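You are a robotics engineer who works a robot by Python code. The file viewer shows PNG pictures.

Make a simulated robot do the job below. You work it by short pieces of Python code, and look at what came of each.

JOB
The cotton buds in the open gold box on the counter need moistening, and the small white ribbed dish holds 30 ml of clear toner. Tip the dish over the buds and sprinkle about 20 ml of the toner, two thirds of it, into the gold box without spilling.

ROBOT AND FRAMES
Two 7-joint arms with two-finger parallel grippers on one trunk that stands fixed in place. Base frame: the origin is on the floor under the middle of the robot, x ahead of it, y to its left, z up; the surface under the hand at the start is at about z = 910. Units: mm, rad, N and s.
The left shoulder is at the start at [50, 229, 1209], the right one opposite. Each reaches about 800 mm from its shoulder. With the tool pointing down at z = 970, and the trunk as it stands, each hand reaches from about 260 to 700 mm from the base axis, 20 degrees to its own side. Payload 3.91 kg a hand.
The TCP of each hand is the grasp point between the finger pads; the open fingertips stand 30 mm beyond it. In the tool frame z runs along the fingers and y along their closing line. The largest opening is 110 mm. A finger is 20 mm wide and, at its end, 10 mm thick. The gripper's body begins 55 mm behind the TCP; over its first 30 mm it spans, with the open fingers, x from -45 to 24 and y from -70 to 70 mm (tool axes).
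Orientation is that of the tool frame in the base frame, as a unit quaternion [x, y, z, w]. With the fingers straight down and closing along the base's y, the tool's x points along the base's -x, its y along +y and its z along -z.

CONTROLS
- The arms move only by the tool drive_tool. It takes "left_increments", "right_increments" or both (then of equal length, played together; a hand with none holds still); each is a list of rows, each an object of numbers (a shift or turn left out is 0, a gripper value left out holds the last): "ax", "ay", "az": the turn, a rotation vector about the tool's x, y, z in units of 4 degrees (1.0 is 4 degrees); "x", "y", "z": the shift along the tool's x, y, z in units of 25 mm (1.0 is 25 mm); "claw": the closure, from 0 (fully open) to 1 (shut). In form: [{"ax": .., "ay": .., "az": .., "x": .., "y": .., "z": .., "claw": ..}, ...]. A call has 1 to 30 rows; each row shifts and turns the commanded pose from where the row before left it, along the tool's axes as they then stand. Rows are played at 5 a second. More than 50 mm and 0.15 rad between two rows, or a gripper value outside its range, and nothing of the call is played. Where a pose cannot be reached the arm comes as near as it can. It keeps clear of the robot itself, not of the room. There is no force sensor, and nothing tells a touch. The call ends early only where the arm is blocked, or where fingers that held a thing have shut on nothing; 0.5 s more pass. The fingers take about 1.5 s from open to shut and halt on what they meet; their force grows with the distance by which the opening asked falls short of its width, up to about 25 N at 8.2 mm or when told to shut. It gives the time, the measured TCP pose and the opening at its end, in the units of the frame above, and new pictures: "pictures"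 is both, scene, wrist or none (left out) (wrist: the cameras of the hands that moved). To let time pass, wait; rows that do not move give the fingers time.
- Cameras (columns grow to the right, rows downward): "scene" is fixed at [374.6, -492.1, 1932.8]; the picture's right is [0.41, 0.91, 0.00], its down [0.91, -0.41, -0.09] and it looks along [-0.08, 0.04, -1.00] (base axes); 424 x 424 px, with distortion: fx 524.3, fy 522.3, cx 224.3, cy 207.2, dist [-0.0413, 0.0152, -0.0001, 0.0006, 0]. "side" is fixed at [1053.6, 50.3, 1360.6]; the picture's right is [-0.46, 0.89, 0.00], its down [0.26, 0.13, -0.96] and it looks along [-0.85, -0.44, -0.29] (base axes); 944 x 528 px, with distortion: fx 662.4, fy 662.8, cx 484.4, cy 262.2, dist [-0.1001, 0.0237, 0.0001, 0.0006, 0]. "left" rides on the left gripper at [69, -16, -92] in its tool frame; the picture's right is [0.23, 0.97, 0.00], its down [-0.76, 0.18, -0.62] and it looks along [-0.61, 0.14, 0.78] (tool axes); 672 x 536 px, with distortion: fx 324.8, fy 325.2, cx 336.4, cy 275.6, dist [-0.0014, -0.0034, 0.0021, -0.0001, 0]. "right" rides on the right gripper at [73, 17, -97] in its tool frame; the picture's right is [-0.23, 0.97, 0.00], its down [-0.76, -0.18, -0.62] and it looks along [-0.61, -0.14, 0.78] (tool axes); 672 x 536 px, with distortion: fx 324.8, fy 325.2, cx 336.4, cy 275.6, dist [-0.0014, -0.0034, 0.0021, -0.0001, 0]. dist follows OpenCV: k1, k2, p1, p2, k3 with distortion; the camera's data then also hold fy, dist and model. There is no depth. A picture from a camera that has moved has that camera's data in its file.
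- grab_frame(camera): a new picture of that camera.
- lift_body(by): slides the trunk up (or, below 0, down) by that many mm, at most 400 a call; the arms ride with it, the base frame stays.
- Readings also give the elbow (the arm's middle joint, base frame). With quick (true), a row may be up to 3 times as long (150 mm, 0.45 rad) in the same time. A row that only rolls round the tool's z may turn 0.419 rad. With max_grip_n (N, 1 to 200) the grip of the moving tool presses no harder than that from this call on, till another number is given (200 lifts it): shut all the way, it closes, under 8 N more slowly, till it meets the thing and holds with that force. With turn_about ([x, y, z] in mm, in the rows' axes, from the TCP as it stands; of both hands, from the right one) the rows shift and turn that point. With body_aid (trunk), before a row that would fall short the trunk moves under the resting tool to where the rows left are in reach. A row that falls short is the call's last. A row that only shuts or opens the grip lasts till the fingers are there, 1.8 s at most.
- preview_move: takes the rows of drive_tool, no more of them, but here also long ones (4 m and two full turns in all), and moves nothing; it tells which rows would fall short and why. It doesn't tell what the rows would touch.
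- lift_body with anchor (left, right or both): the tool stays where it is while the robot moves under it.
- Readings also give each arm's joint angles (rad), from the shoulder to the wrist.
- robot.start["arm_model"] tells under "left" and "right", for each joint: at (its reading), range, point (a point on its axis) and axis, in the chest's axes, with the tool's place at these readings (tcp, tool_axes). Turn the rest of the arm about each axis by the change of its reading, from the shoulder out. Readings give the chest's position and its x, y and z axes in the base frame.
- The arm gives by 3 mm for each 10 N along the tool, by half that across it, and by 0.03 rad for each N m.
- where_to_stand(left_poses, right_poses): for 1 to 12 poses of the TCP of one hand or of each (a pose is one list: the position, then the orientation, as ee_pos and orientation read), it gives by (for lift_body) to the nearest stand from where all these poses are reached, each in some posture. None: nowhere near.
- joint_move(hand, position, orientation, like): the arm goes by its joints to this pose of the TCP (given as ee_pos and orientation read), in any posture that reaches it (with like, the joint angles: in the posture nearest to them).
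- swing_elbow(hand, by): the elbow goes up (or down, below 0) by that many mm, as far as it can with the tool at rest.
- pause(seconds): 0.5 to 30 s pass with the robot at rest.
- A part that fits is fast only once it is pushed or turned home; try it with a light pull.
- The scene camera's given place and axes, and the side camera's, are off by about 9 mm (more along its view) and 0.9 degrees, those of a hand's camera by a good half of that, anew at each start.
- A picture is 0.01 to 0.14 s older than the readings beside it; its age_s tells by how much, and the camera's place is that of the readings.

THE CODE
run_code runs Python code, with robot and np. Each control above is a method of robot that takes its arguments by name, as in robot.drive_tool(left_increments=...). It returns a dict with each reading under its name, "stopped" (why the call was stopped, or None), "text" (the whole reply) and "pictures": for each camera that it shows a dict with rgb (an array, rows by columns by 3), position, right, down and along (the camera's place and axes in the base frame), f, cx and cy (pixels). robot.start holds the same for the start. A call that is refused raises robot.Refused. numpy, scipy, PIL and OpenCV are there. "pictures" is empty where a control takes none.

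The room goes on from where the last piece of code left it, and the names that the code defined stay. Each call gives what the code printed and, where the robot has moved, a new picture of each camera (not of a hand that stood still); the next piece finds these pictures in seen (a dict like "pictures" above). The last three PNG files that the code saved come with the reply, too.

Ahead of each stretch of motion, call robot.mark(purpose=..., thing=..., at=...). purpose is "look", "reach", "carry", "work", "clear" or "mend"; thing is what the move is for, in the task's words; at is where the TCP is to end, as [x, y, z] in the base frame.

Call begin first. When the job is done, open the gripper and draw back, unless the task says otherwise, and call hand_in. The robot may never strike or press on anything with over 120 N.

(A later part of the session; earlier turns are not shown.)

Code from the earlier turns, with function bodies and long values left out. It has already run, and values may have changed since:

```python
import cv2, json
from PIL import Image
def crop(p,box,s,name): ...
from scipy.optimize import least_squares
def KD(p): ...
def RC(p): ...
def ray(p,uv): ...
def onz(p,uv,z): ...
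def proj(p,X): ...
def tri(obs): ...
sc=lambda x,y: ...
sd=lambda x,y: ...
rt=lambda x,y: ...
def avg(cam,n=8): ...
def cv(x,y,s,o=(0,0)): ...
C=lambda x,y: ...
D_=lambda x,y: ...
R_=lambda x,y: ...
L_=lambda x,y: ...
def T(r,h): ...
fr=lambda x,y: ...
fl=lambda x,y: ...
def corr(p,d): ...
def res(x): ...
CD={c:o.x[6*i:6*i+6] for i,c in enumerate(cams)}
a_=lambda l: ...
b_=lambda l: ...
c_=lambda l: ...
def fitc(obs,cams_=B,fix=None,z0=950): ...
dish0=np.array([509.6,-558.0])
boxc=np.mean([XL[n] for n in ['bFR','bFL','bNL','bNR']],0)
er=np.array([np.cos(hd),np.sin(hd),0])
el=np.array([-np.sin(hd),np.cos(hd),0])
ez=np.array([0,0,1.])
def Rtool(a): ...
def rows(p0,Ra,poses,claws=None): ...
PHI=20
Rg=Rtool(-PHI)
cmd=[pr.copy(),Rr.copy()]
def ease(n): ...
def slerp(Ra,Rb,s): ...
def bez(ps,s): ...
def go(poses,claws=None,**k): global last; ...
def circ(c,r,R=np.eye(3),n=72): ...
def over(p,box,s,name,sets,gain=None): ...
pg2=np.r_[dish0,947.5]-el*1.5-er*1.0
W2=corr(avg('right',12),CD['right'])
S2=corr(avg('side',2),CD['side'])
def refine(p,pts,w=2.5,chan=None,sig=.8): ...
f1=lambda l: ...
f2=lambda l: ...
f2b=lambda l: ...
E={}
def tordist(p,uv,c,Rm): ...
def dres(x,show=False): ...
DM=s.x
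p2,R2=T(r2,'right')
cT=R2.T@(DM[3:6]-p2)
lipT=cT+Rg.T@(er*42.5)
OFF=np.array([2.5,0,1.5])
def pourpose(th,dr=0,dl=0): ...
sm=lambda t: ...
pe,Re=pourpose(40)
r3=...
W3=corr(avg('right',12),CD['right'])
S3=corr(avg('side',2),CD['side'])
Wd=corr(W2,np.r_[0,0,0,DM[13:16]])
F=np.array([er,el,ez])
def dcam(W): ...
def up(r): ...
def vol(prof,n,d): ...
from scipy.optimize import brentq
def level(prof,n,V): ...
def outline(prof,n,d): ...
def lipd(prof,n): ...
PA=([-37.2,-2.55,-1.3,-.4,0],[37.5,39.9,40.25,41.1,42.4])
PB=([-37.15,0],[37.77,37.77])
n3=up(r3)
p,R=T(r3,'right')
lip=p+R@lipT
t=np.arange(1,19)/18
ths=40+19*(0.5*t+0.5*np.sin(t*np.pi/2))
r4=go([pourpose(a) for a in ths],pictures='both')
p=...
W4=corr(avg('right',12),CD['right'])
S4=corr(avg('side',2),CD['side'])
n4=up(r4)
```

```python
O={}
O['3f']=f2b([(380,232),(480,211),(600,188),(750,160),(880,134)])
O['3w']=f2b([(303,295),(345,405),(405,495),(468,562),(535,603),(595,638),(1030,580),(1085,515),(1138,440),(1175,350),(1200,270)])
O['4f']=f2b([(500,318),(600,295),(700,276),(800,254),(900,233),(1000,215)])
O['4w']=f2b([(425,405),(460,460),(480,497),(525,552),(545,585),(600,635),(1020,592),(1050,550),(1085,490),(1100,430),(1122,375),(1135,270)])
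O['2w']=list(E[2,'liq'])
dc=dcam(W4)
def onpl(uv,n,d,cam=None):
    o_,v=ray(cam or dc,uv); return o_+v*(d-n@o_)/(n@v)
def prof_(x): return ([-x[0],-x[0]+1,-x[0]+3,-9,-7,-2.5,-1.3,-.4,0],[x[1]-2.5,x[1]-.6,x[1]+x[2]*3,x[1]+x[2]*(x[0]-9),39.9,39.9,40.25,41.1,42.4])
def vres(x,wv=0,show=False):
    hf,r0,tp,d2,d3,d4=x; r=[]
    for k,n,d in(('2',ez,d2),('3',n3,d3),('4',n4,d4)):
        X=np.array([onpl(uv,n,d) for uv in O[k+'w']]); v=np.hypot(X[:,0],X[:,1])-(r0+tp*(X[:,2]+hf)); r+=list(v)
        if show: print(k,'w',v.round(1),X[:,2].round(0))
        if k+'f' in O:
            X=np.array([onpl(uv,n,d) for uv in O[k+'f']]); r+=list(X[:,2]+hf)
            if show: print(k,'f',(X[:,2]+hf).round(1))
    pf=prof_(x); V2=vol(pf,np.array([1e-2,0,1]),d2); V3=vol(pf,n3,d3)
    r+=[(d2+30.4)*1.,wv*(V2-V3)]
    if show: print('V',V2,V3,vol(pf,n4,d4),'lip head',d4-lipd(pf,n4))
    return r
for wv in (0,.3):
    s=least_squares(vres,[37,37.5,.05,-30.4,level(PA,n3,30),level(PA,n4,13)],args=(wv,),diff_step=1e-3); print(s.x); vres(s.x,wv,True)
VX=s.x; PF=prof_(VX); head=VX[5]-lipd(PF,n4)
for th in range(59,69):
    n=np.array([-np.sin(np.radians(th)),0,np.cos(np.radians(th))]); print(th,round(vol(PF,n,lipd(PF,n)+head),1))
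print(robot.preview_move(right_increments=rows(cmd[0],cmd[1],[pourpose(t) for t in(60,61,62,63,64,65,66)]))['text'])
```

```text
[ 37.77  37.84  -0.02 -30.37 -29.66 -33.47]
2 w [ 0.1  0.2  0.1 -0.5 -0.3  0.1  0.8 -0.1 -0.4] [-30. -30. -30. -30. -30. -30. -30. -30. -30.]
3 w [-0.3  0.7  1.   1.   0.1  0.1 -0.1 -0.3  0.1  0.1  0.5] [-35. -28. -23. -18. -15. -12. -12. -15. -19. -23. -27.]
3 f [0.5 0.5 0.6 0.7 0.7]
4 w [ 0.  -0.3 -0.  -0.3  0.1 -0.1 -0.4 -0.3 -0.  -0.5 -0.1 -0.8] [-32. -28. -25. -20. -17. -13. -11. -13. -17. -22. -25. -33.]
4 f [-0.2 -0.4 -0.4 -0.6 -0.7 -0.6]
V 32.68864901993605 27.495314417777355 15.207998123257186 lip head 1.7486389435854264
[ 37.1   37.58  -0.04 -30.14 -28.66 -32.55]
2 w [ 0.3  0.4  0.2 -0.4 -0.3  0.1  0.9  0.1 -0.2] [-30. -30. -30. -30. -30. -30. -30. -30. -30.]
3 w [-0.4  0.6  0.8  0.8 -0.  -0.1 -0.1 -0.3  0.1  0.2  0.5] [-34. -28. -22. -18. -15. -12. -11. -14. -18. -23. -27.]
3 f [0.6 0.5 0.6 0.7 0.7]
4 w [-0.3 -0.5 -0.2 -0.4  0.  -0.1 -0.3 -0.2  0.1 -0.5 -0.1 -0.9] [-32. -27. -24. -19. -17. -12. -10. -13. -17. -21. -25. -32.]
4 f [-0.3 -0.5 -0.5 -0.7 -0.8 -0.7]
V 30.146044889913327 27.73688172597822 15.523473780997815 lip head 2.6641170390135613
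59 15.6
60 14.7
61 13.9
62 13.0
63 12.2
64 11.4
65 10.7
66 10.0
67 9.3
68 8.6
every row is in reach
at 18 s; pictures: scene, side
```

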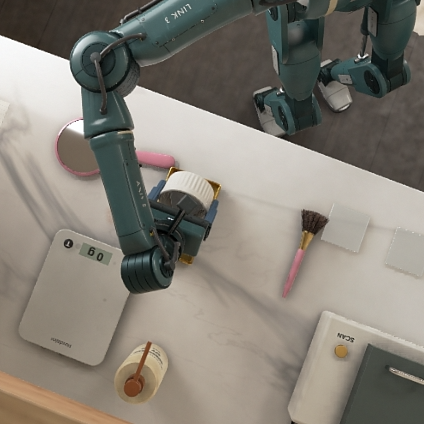

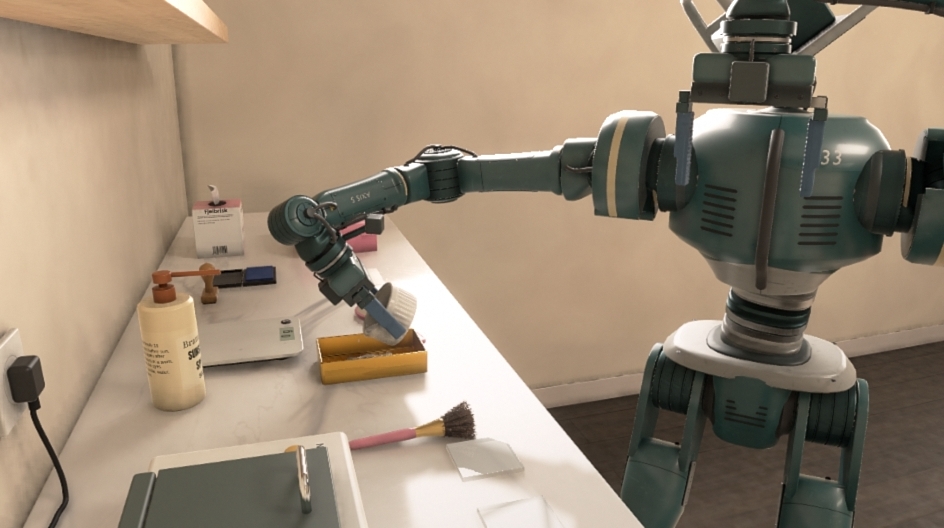

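```python
def segvol(k,n,d,r=37.8):
    X=np.array([onpl(uv,n,d) for uv in O[k+'w']]); Xf=np.array([onpl(uv,n,d) for uv in O[k+'f']]); zf=Xf[:,2].mean()
    def f(x):
        b=np.clip(x[0]-x[1]*(X[:,2]-zf),.01,70); return np.abs(X[:,1]-x[2])-np.sqrt(2*r*b-b*b)
    s=least_squares(f,[20 if k!='3' else 36,n[2]/-n[0],0]); z=np.linspace(0,45,400); b=np.clip(s.x[0]-s.x[1]*z,0,None); x=b/r-1
    return s.x,n[2]/-n[0],zf,Xf[:,0].mean(),np.trapezoid(r*r*(np.arccos(-x)+x*np.sqrt(1-x*x)),z)/1000,np.std(s.fun)
for d in(-33.5,-34.5,-35.5): print(d,segvol('4',n4,d))
for d in(-28.5,-29.5,-30.5): print(d,segvol('3',n3,d))
print(np.array([onpl(uv,n4,-34.5) for uv in O['4w']+f2b([(830,750)])]))
for W in(W2,W3,W4):
    print(refine(W,f2b([(520,153),(650,130),(850,116),(1000,130)]),w=1.5)[:,1],refine(W,f2b([(480,795),(600,806),(700,806),(900,783)]),w=2.5)[:,1])
im=np.hstack([cv2.resize(W['rgb'][80:350,300:380],None,fx=4,fy=4,interpolation=cv2.INTER_CUBIC) for W in(W2,W3,W4)]); Image.fromarray(im).save('a.png')
```

```text
-33.5 (array([21.09,  0.61, -0.11]), np.float64(0.5980516965798685), np.float64(-38.283193606051974), np.float64(16.141824628226633), np.float64(14.610985373192586), np.float64(0.2805272615584449))
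-34.5 (array([21.5 ,  0.62, -0.21]), np.float64(0.5980516965798685), np.float64(-38.92339444080012), np.float64(16.924441372796675), np.float64(15.102249787592424), np.float64(0.27918429629559693))
-35.5 (array([21.92,  0.63, -0.31]), np.float64(0.5980516965798685), np.float64(-39.56359527554826), np.float64(17.707058117366724), np.float64(15.608668757588937), np.float64(0.2779627855237811))
-28.5 (array([36.81,  1.27, -0.14]), np.float64(1.2002607024044956), np.float64(-36.391803631530415), np.float64(0.830554642086355), np.float64(26.606108423939123), np.float64(0.40975150610235234))
-29.5 (array([37.88,  1.3 , -0.27]), np.float64(1.2002607024044956), np.float64(-37.07803933282805), np.float64(1.5688692960614674), np.float64(27.805354524103954), np.float64(0.3731970078713175))
-30.5 (array([38.97,  1.33, -0.4 ]), np.float64(1.2002607024044956), np.float64(-37.764275034125674), np.float64(2.3071839500365883), np.float64(29.044873842311027), np.float64(0.34251968935940286))
[[ 20.53 -32.51 -33.03]
 [ 23.35 -30.12 -28.31]
 [ 25.21 -28.85 -25.2 ]
 [ 28.07 -25.56 -20.4 ]
 [ 29.73 -24.24 -17.62]
 [ 32.4  -20.01 -13.13]
 [ 33.43  17.29 -11.24]
 [ 31.8   20.42 -13.94]
 [ 29.44  24.22 -17.88]
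 [ 26.94  26.34 -22.05]
 [ 24.72  28.96 -25.75]
 [ 20.27  31.56 -33.18]
 [ 39.13  -1.33  -1.79]]
[210.89 205.7  202.6  205.2 ] [338.5  338.3  339.8  334.81]
[209.31 204.11 202.6  205.9 ] [338.8 341.1 341.  336.2]
[211.68 206.4  202.8  205.7 ] [339.1 341.3 341.  336.6]
at 18 s; pictures: a.png
```

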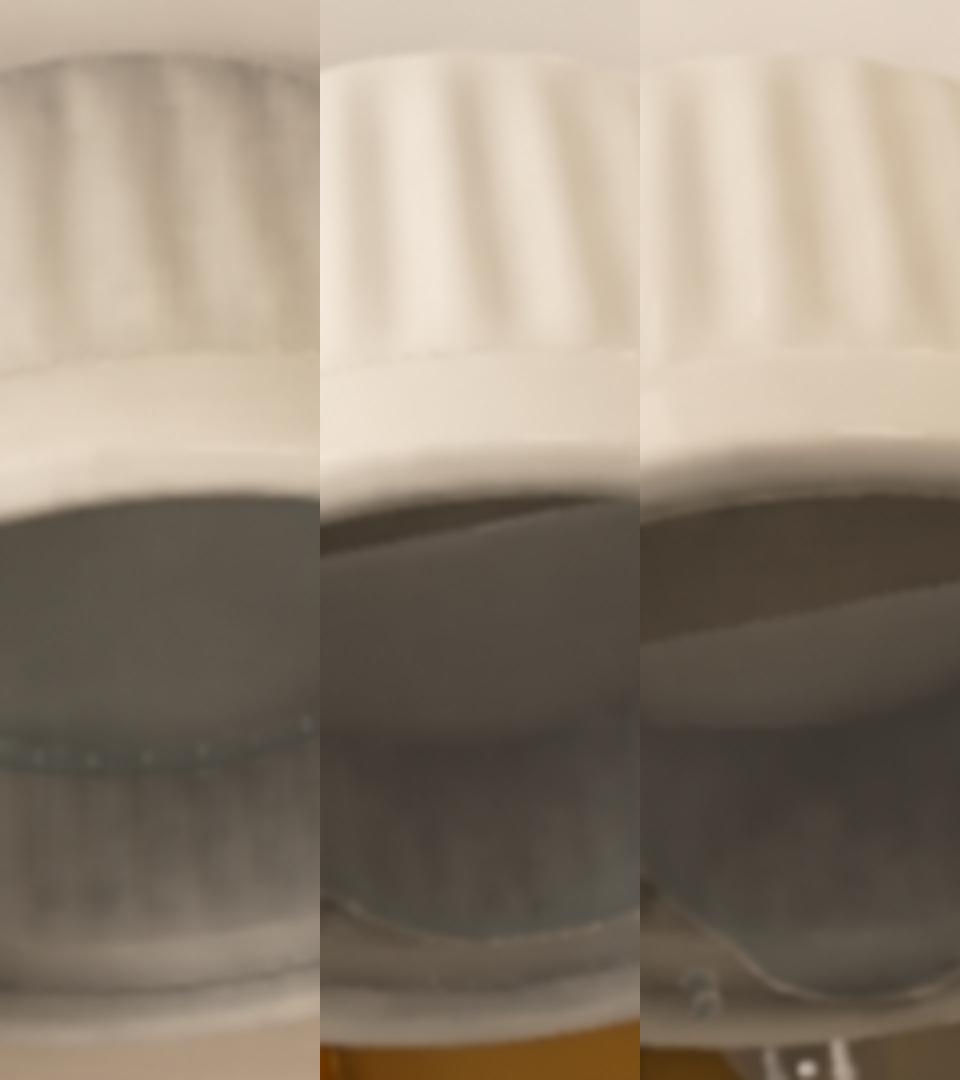

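```python
robot.mark(purpose='work',thing='toner into the gold box',at=pourpose(66)[0].tolist())
r5=go([pourpose(59+7*s) for s in ease(9)],pictures='wrist')
n5=up(r5); print(np.degrees(np.arccos(n5[2])),n5)
```

```text
t: 19.7
left_ee_pos: [353.5, -15.6, 1273.1]
left_orientation: [-0.001, 1.0, 0.0, 0.0]
left_finger_gap: 110.2
left_joint angles: [2.361, 0.201, -1.689, 1.553, -0.799, 1.641, -1.808]
left_elbow: [267.8, 269.7, 1426.5]
right_ee_pos: [286.5, -522.6, 998.4]
right_orientation: [0.351, 0.851, 0.15, -0.361]
right_finger_gap: 89.2
right_joint angles: [1.401, 1.466, -1.644, 1.253, -1.068, 2.014, -2.527]
right_elbow: [101.5, -533.5, 1200.6]
right joints allow a turn about the tool's z of: [5.411, -0.349]
trunk travel left (down, up): [-429.0, 74.0]
chest position: [1.2, -1.6, 1210.9]
chest axes: [[1.0, 0.0, -0.0003], [0.0, 1.0, 0.0004], [0.0003, -0.0004, 1.0]]
err [ 3.81 -0.21 -1.82] [ 0.09 -0.06  0.13]
66.00116526789203 [-0.91  0.    0.41]
at 20 s; pictures: scene, right, side
```

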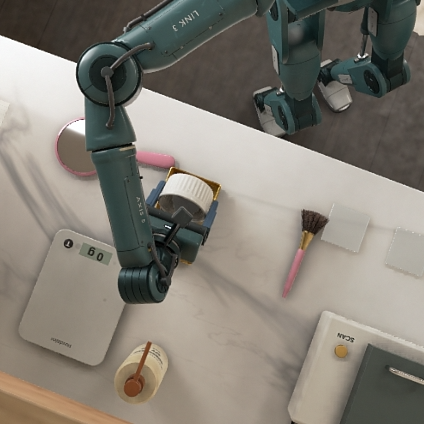

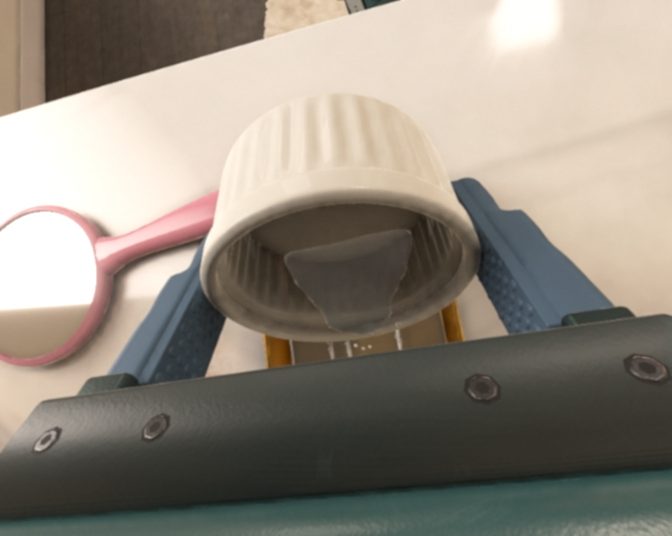

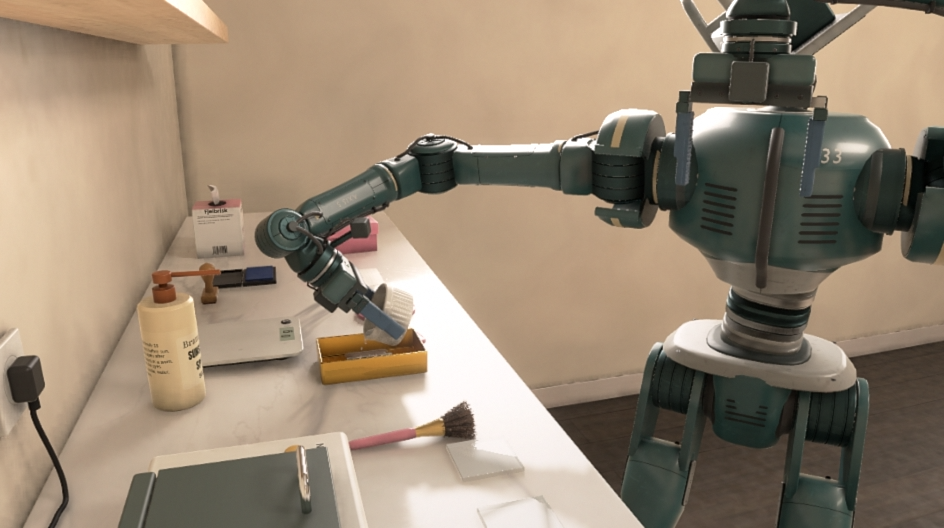

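```python
W5=corr(avg('right',12),CD['right']); S5=corr(avg('side',2),CD['side'])
over(dcam(W5),(190,180,490,370),5,'a.png',[],gain=(60,170))
over(dcam(W5),(190,180,490,370),5,'b.png',[(outline(PF,n5,level(PF,n5,V)),c) for V,c in((7,(255,0,0)),(10,(0,255,0)),(13,(0,100,255)))],gain=(60,170))
over(S5,(300,265,450,395),8,'c.png',[])
```

```text
right 5.803163938759744
side 0.4029208932545797
at 22 s; pictures: a.png, b.png, c.png
```

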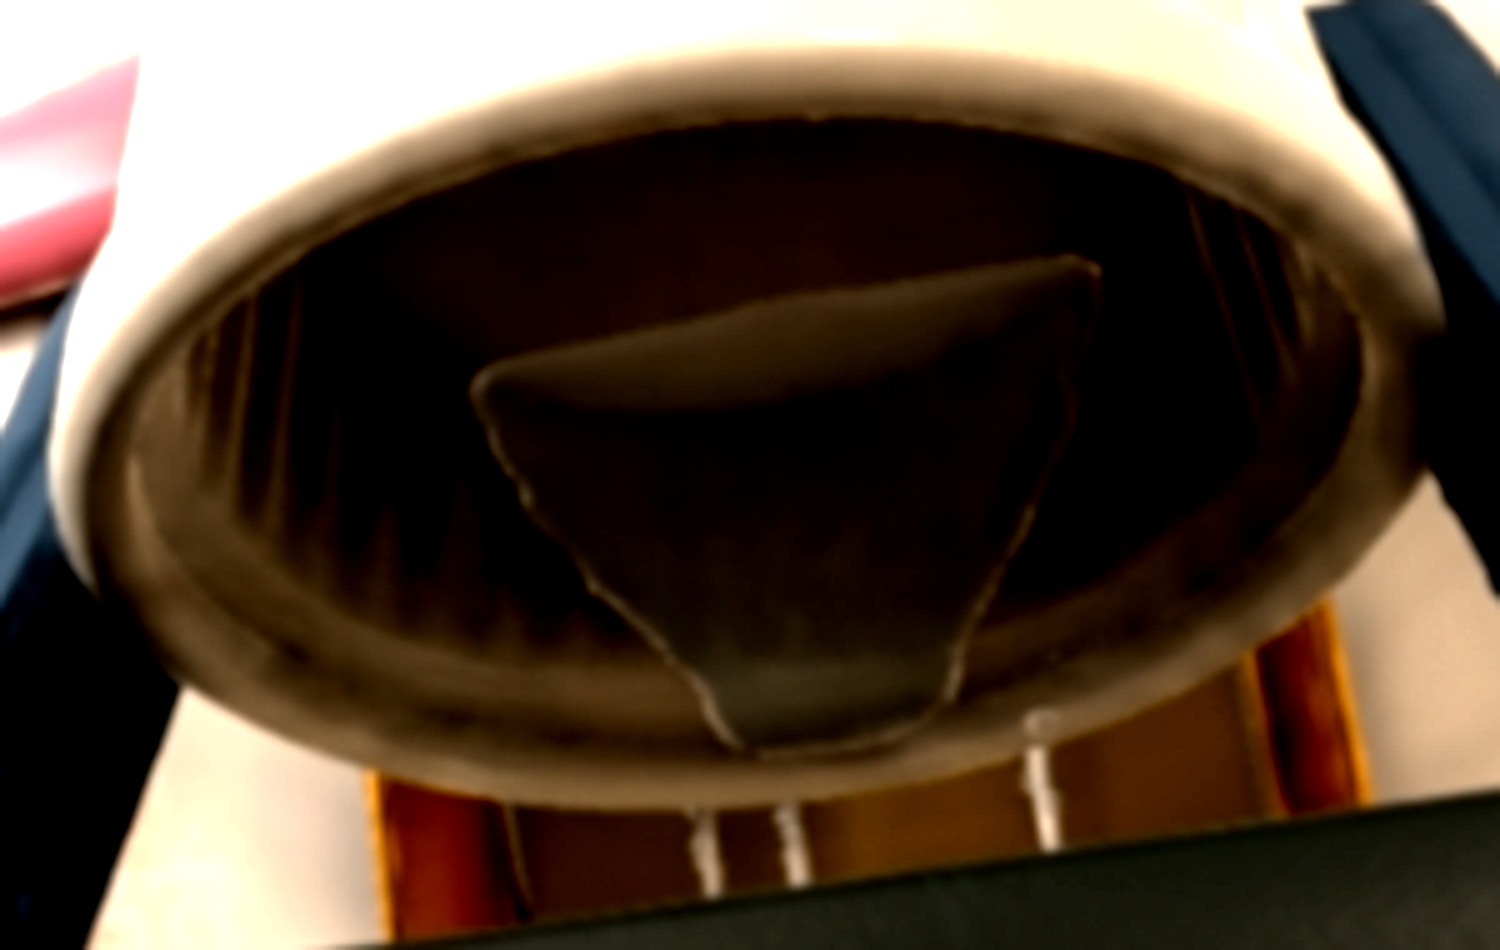

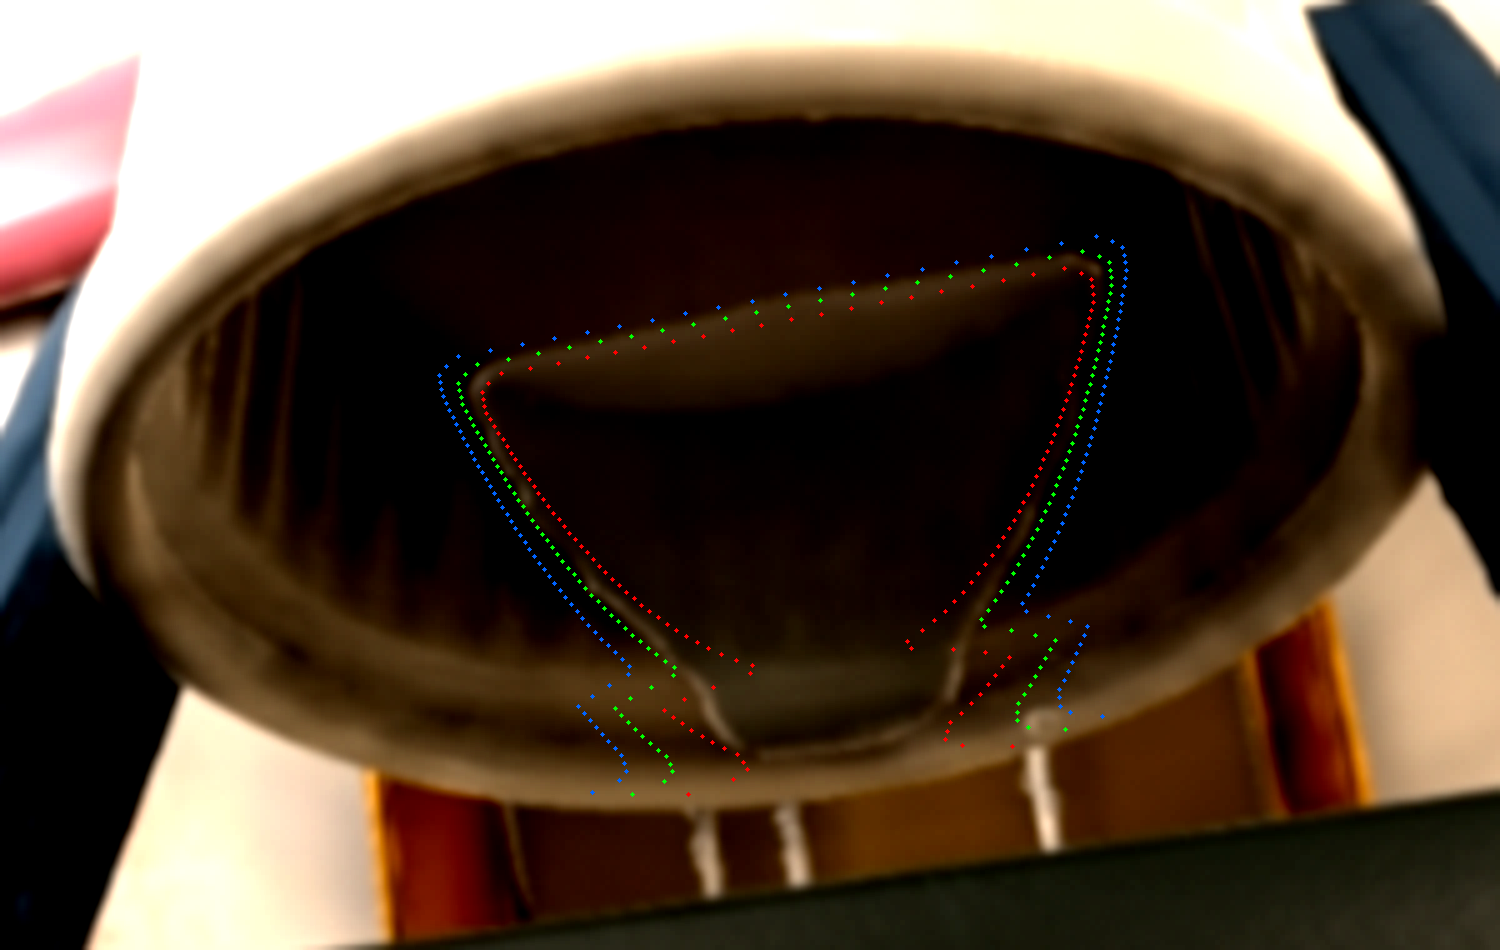

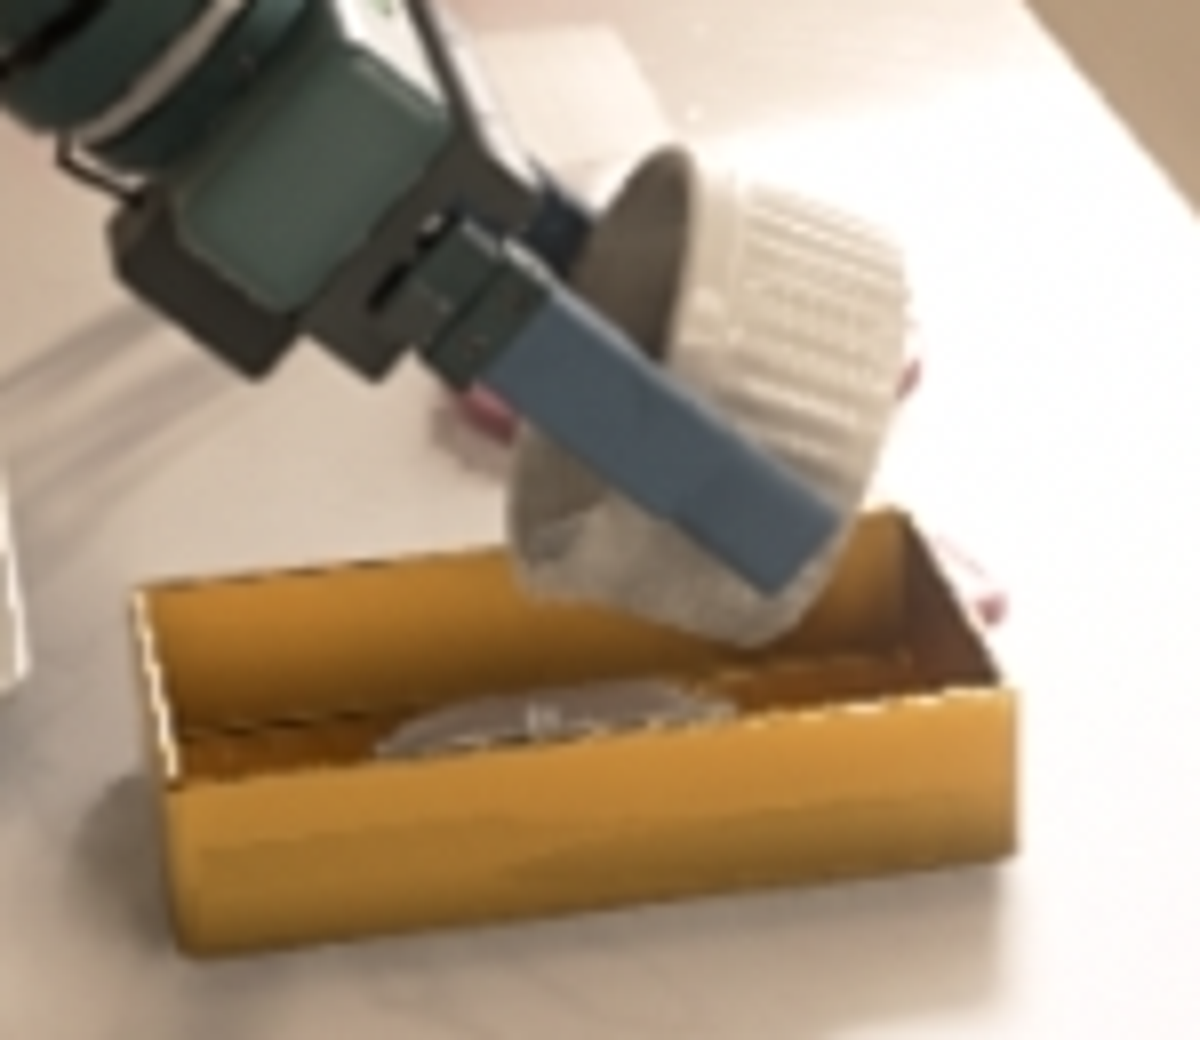

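```python
robot.mark(purpose='carry',thing='small white ribbed dish',at=pg2.tolist())
p66=pourpose(66)[0]; poses=[]
for i in range(1,29):
    th=66*(1-sm(i/14))
    p=bez([pe,pe+[70,-8,22],pg2+ez*95,pg2],sm((i-10)/18))+(pourpose(max(th,40))[0]-pe)
    poses.append((p,Rtool(th-PHI)))
ds=[]
for p,R in poses:
    bot=circ(p+OFF+R@(cT-Rg.T@ez*45.4),43,R@Rg.T); q=bot-boxc; a,b=q@er,q@el
    ds.append(round(np.hypot(np.abs(np.maximum(np.abs(a)-78,np.abs(b)-48)),np.maximum(q[:,2],0)).min()))
print(ds)
pv=robot.preview_move(right_increments=rows(cmd[0],cmd[1],poses))['text']; print(pv)
if pv.startswith('every row') and min(ds)>=14: r6=go(poses)
```

```text
[23, 23, 22, 22, 21, 20, 19, 19, 20, 20, 21, 23, 25, 29, 32, 35, 38, 38, 37, 36, 37, 42, 47, 53, 57, 58, 58, 58]
every row is in reach
t: 27.5
left_ee_pos: [353.1, -15.2, 1273.2]
left_orientation: [-0.001, 1.0, 0.0, 0.0]
left_finger_gap: 110.2
left_joint angles: [2.365, 0.199, -1.689, 1.55, -0.796, 1.642, -1.81]
left_elbow: [267.0, 269.6, 1427.8]
right_ee_pos: [510.4, -558.0, 948.7]
right_orientation: [0.376, 0.91, -0.063, 0.161]
right_finger_gap: 89.2
right_joint angles: [1.447, 1.23, -1.674, 1.306, -1.838, 1.127, -2.189]
right_elbow: [173.0, -515.4, 1193.1]
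right joints allow a turn about the tool's z of: [5.236, -0.698]
trunk travel left (down, up): [-429.0, 74.0]
chest position: [0.1, -0.5, 1209.3]
chest axes: [[1.0, 0.0, 0.0], [0.0, 1.0, -0.0001], [0.0, 0.0001, 1.0]]
err [2.57 0.35 1.2 ] [ 0.32 -0.2   0.17]
at 27 s; pictures: scene, right, side
```

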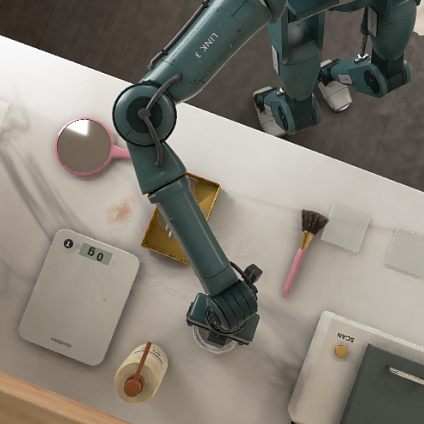

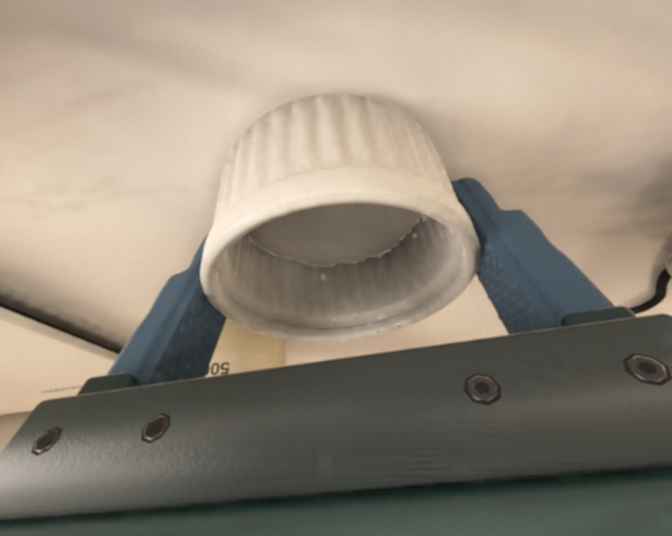

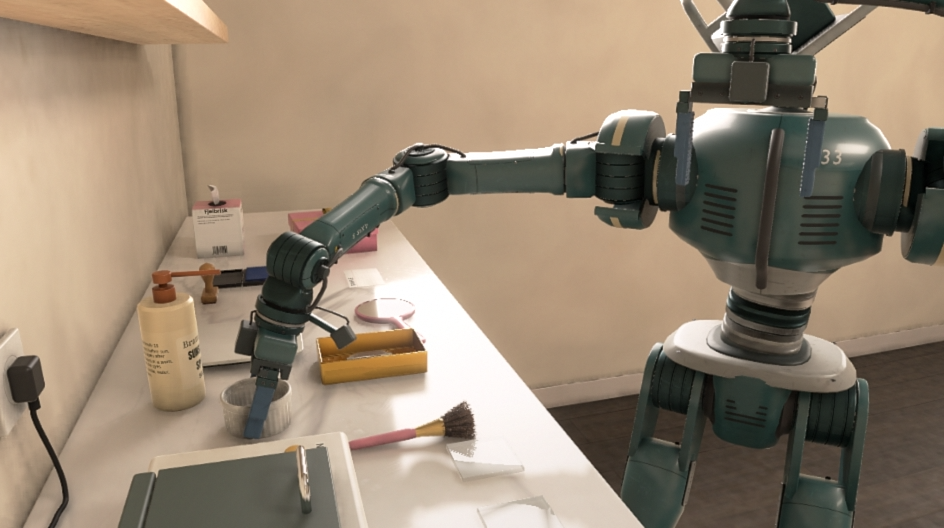

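```python
W6=corr(avg('right',12),CD['right']); S6=corr(avg('side',2),CD['side'])
over(dcam(W6),(190,180,490,350),5,'a.png',[(circ([0,0,-30.45],37.77),(0,100,255)),(circ([0,0,-30.45-4.46],37.77),(0,255,0)),(circ([0,0,-30.45-6.7],37.77),(255,0,0))],gain=(60,180))
over(S6,(205,350,315,450),10,'c.png',[(circ([*dish0,956.3],42.6),(255,0,0)),(circ([*dish0,911.4],42.),(0,0,255))])
g=lambda p:p['rgb'][330:440,245:295].mean(2).astype(np.float32)
print(cv2.findTransformECC(g(S2),g(S6),np.eye(2,3,dtype=np.float32),cv2.MOTION_TRANSLATION))
```

```text
right 4.030085501448626
side 0.402822250577812
(0.9965223973000285, array([[ 1.  ,  0.  ,  0.04],
       [ 0.  ,  1.  , -0.34]], dtype=float32))
at 29 s; pictures: a.png, c.png
```

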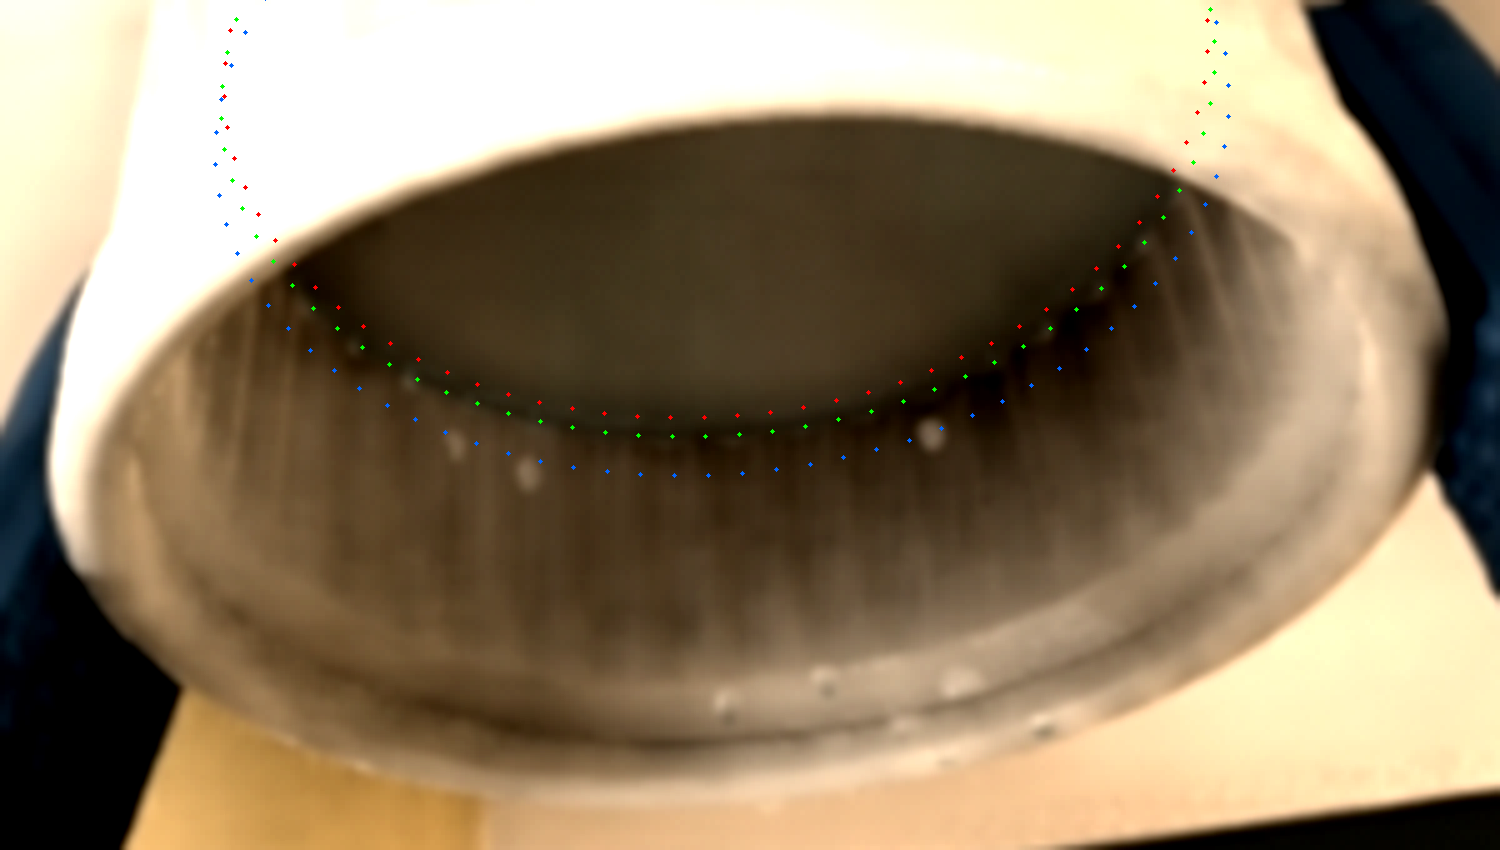

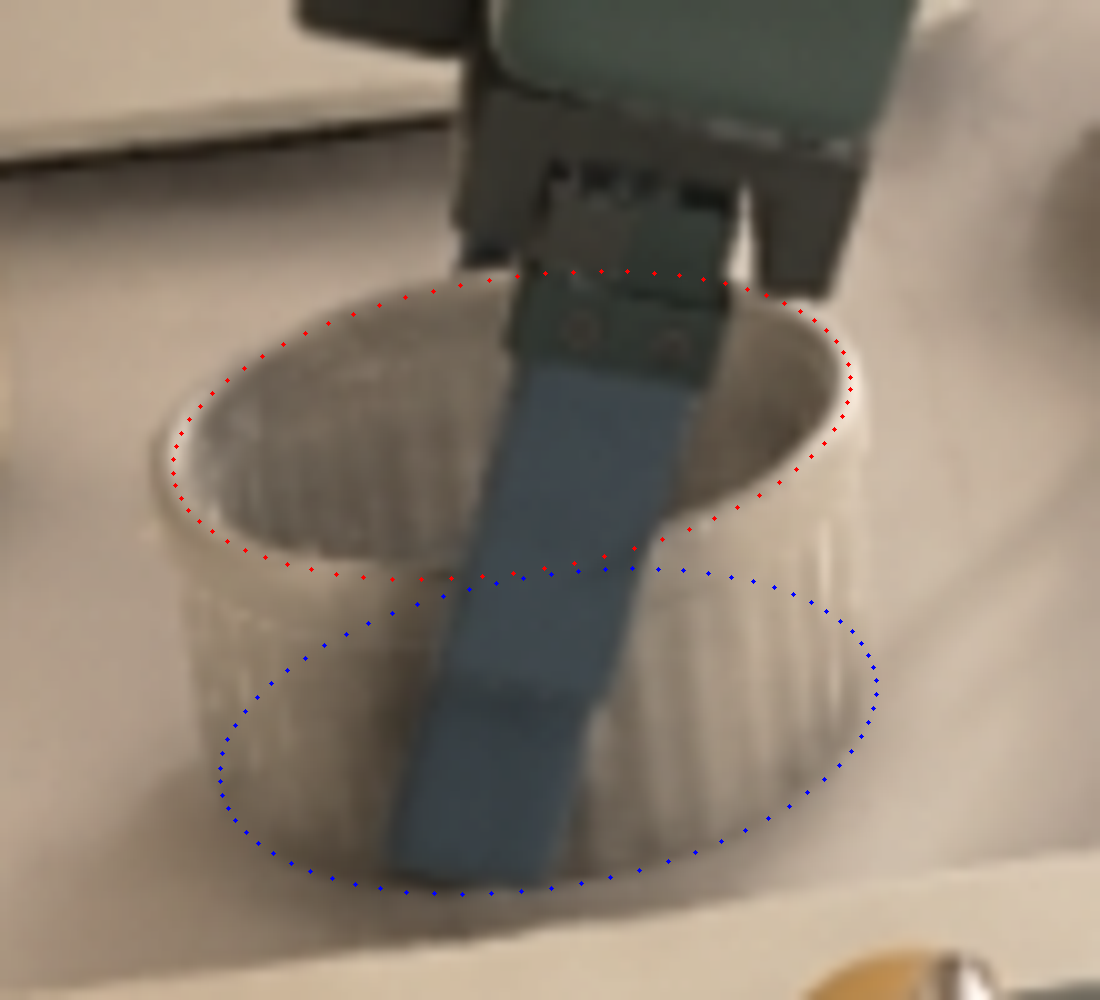

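```python
pend=np.array([430,-440,1150.]); pd=pg2-ez*.7
robot.mark(purpose='clear',thing='small white ribbed dish',at=pend.tolist())
poses=[(pd,Rg),(pd,Rg)]+[(bez([pd,pd-Rg[:,2]*130,pend],s),Rg) for s in ease(9)]
r7=go(poses,[None,0.]+[None]*9)
C7=avg('scene',2); S7=avg('side',2)
crop(C7,(90,130,330,400),4,'a.png'); crop(S7,(190,300,450,460),5,'b.png')
```

```text
t: 31.8
left_ee_pos: [353.1, -15.2, 1273.2]
left_orientation: [-0.001, 1.0, 0.0, 0.0]
left_finger_gap: 110.2
left_joint angles: [2.365, 0.199, -1.689, 1.548, -0.796, 1.644, -1.81]
left_elbow: [265.0, 271.0, 1426.6]
right_ee_pos: [431.4, -439.1, 1151.0]
right_orientation: [0.376, 0.91, -0.063, 0.161]
right_finger_gap: 109.7
right_joint angles: [1.84, 1.351, -1.485, 1.88, -1.749, 1.784, -1.89]
right_elbow: [133.0, -526.1, 1234.1]
right joints allow a turn about the tool's z of: [4.887, -1.047]
trunk travel left (down, up): [-429.0, 74.0]
chest position: [0.1, -0.6, 1208.8]
chest axes: [[1.0, 0.0, 0.0], [0.0, 1.0, 0.0], [0.0, 0.0, 1.0]]
err [1.4 0.9 1. ] [ 0.32 -0.2   0.17]
scene 0.39972335943989556
side 0.4035866477272727
at 32 s; pictures: scene, right, side, a.png, b.png
```

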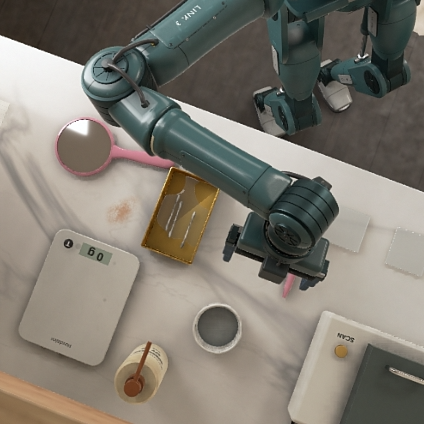

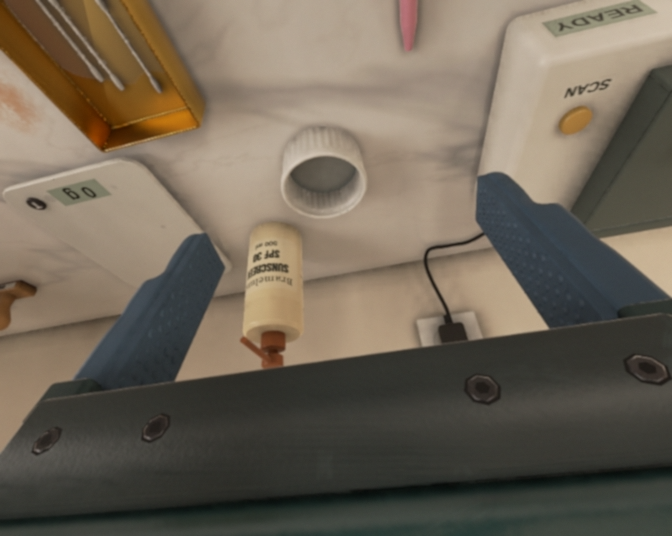

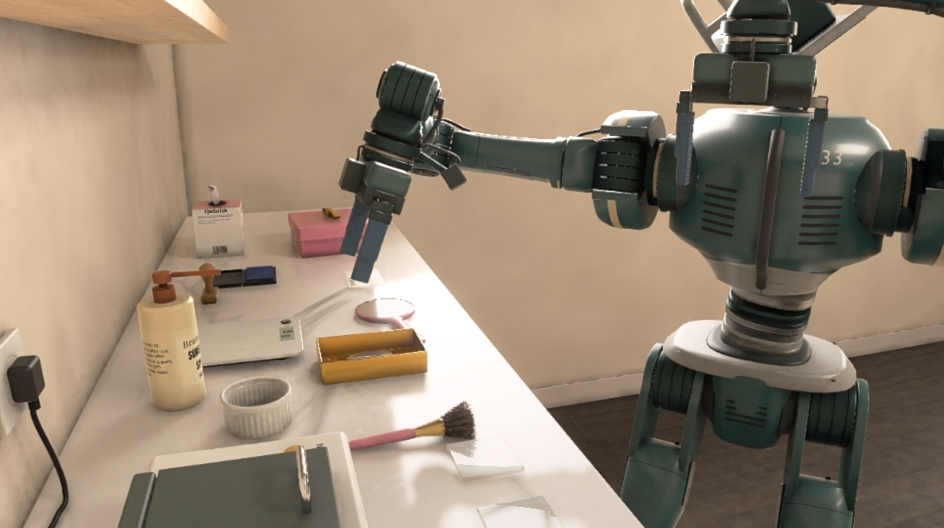

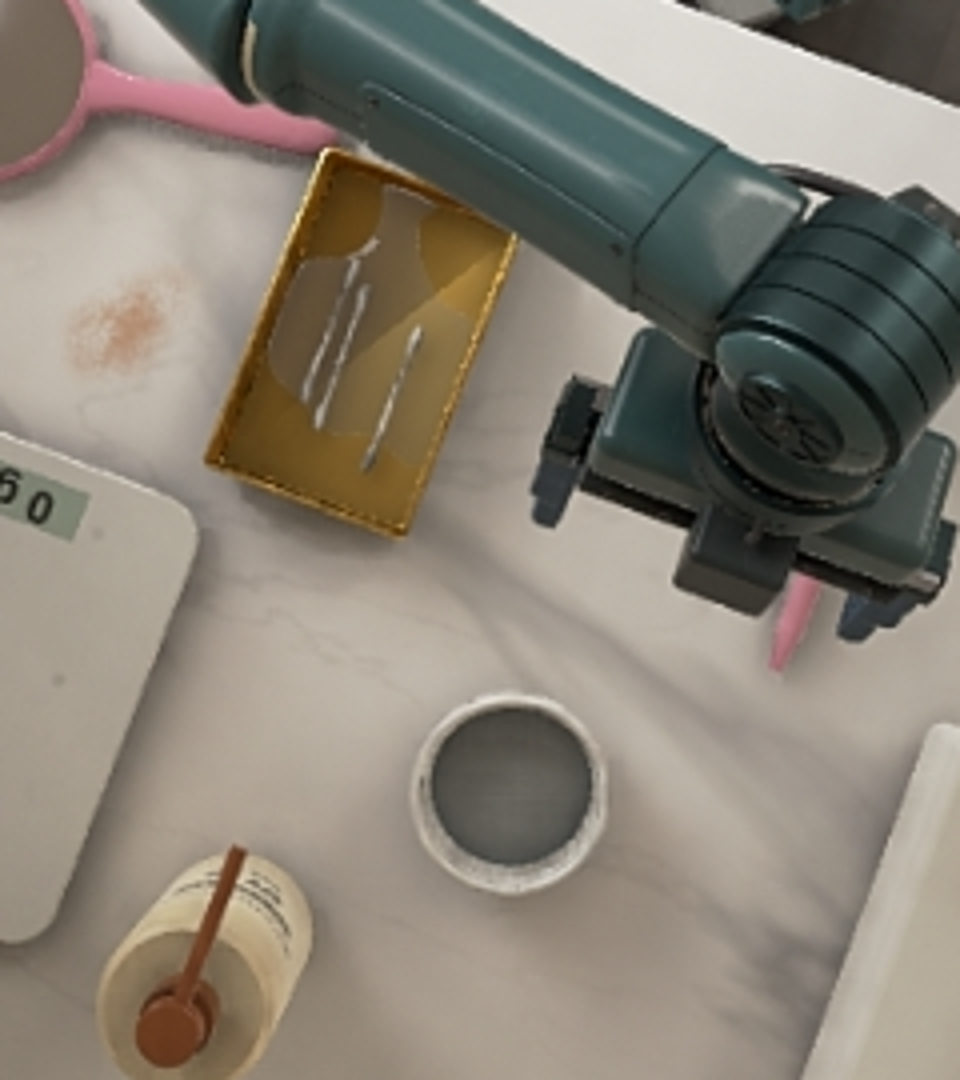

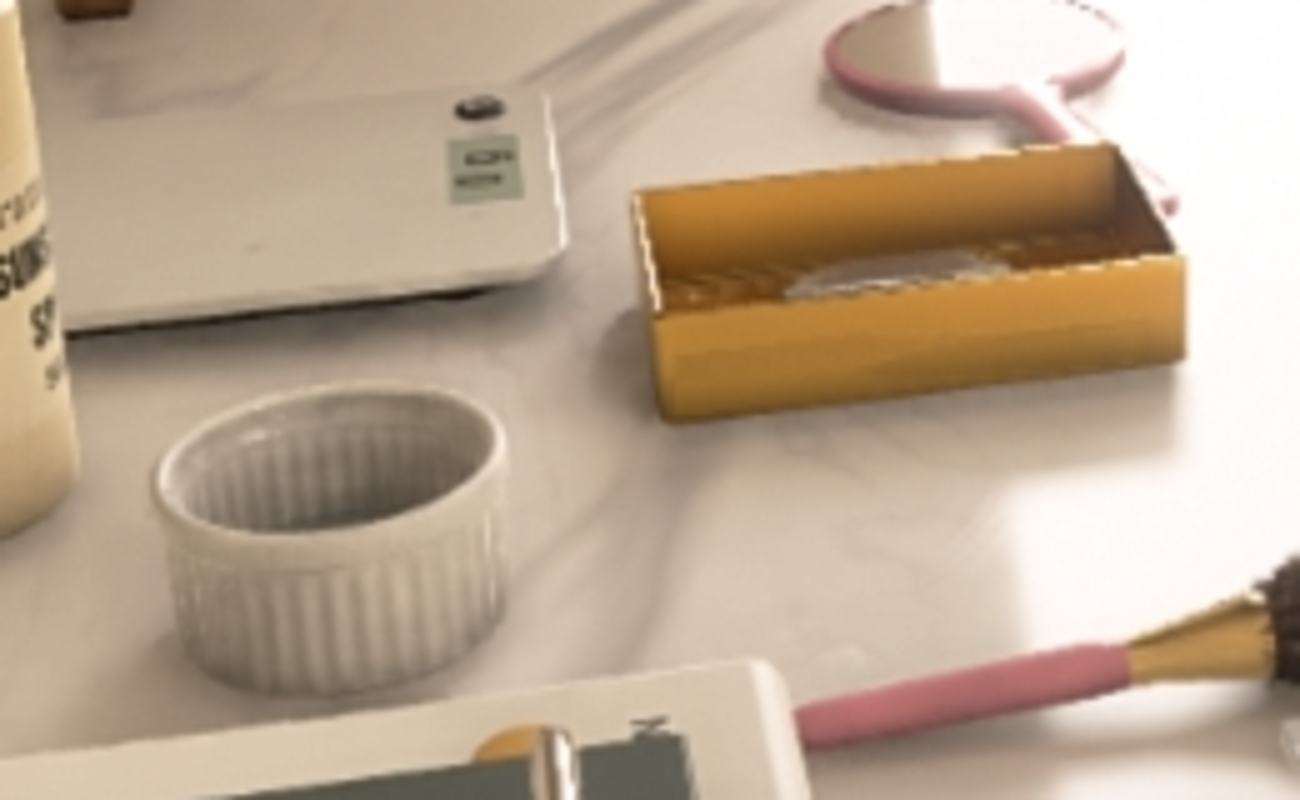

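Request:
hand_in()

```text
Handed in.
```

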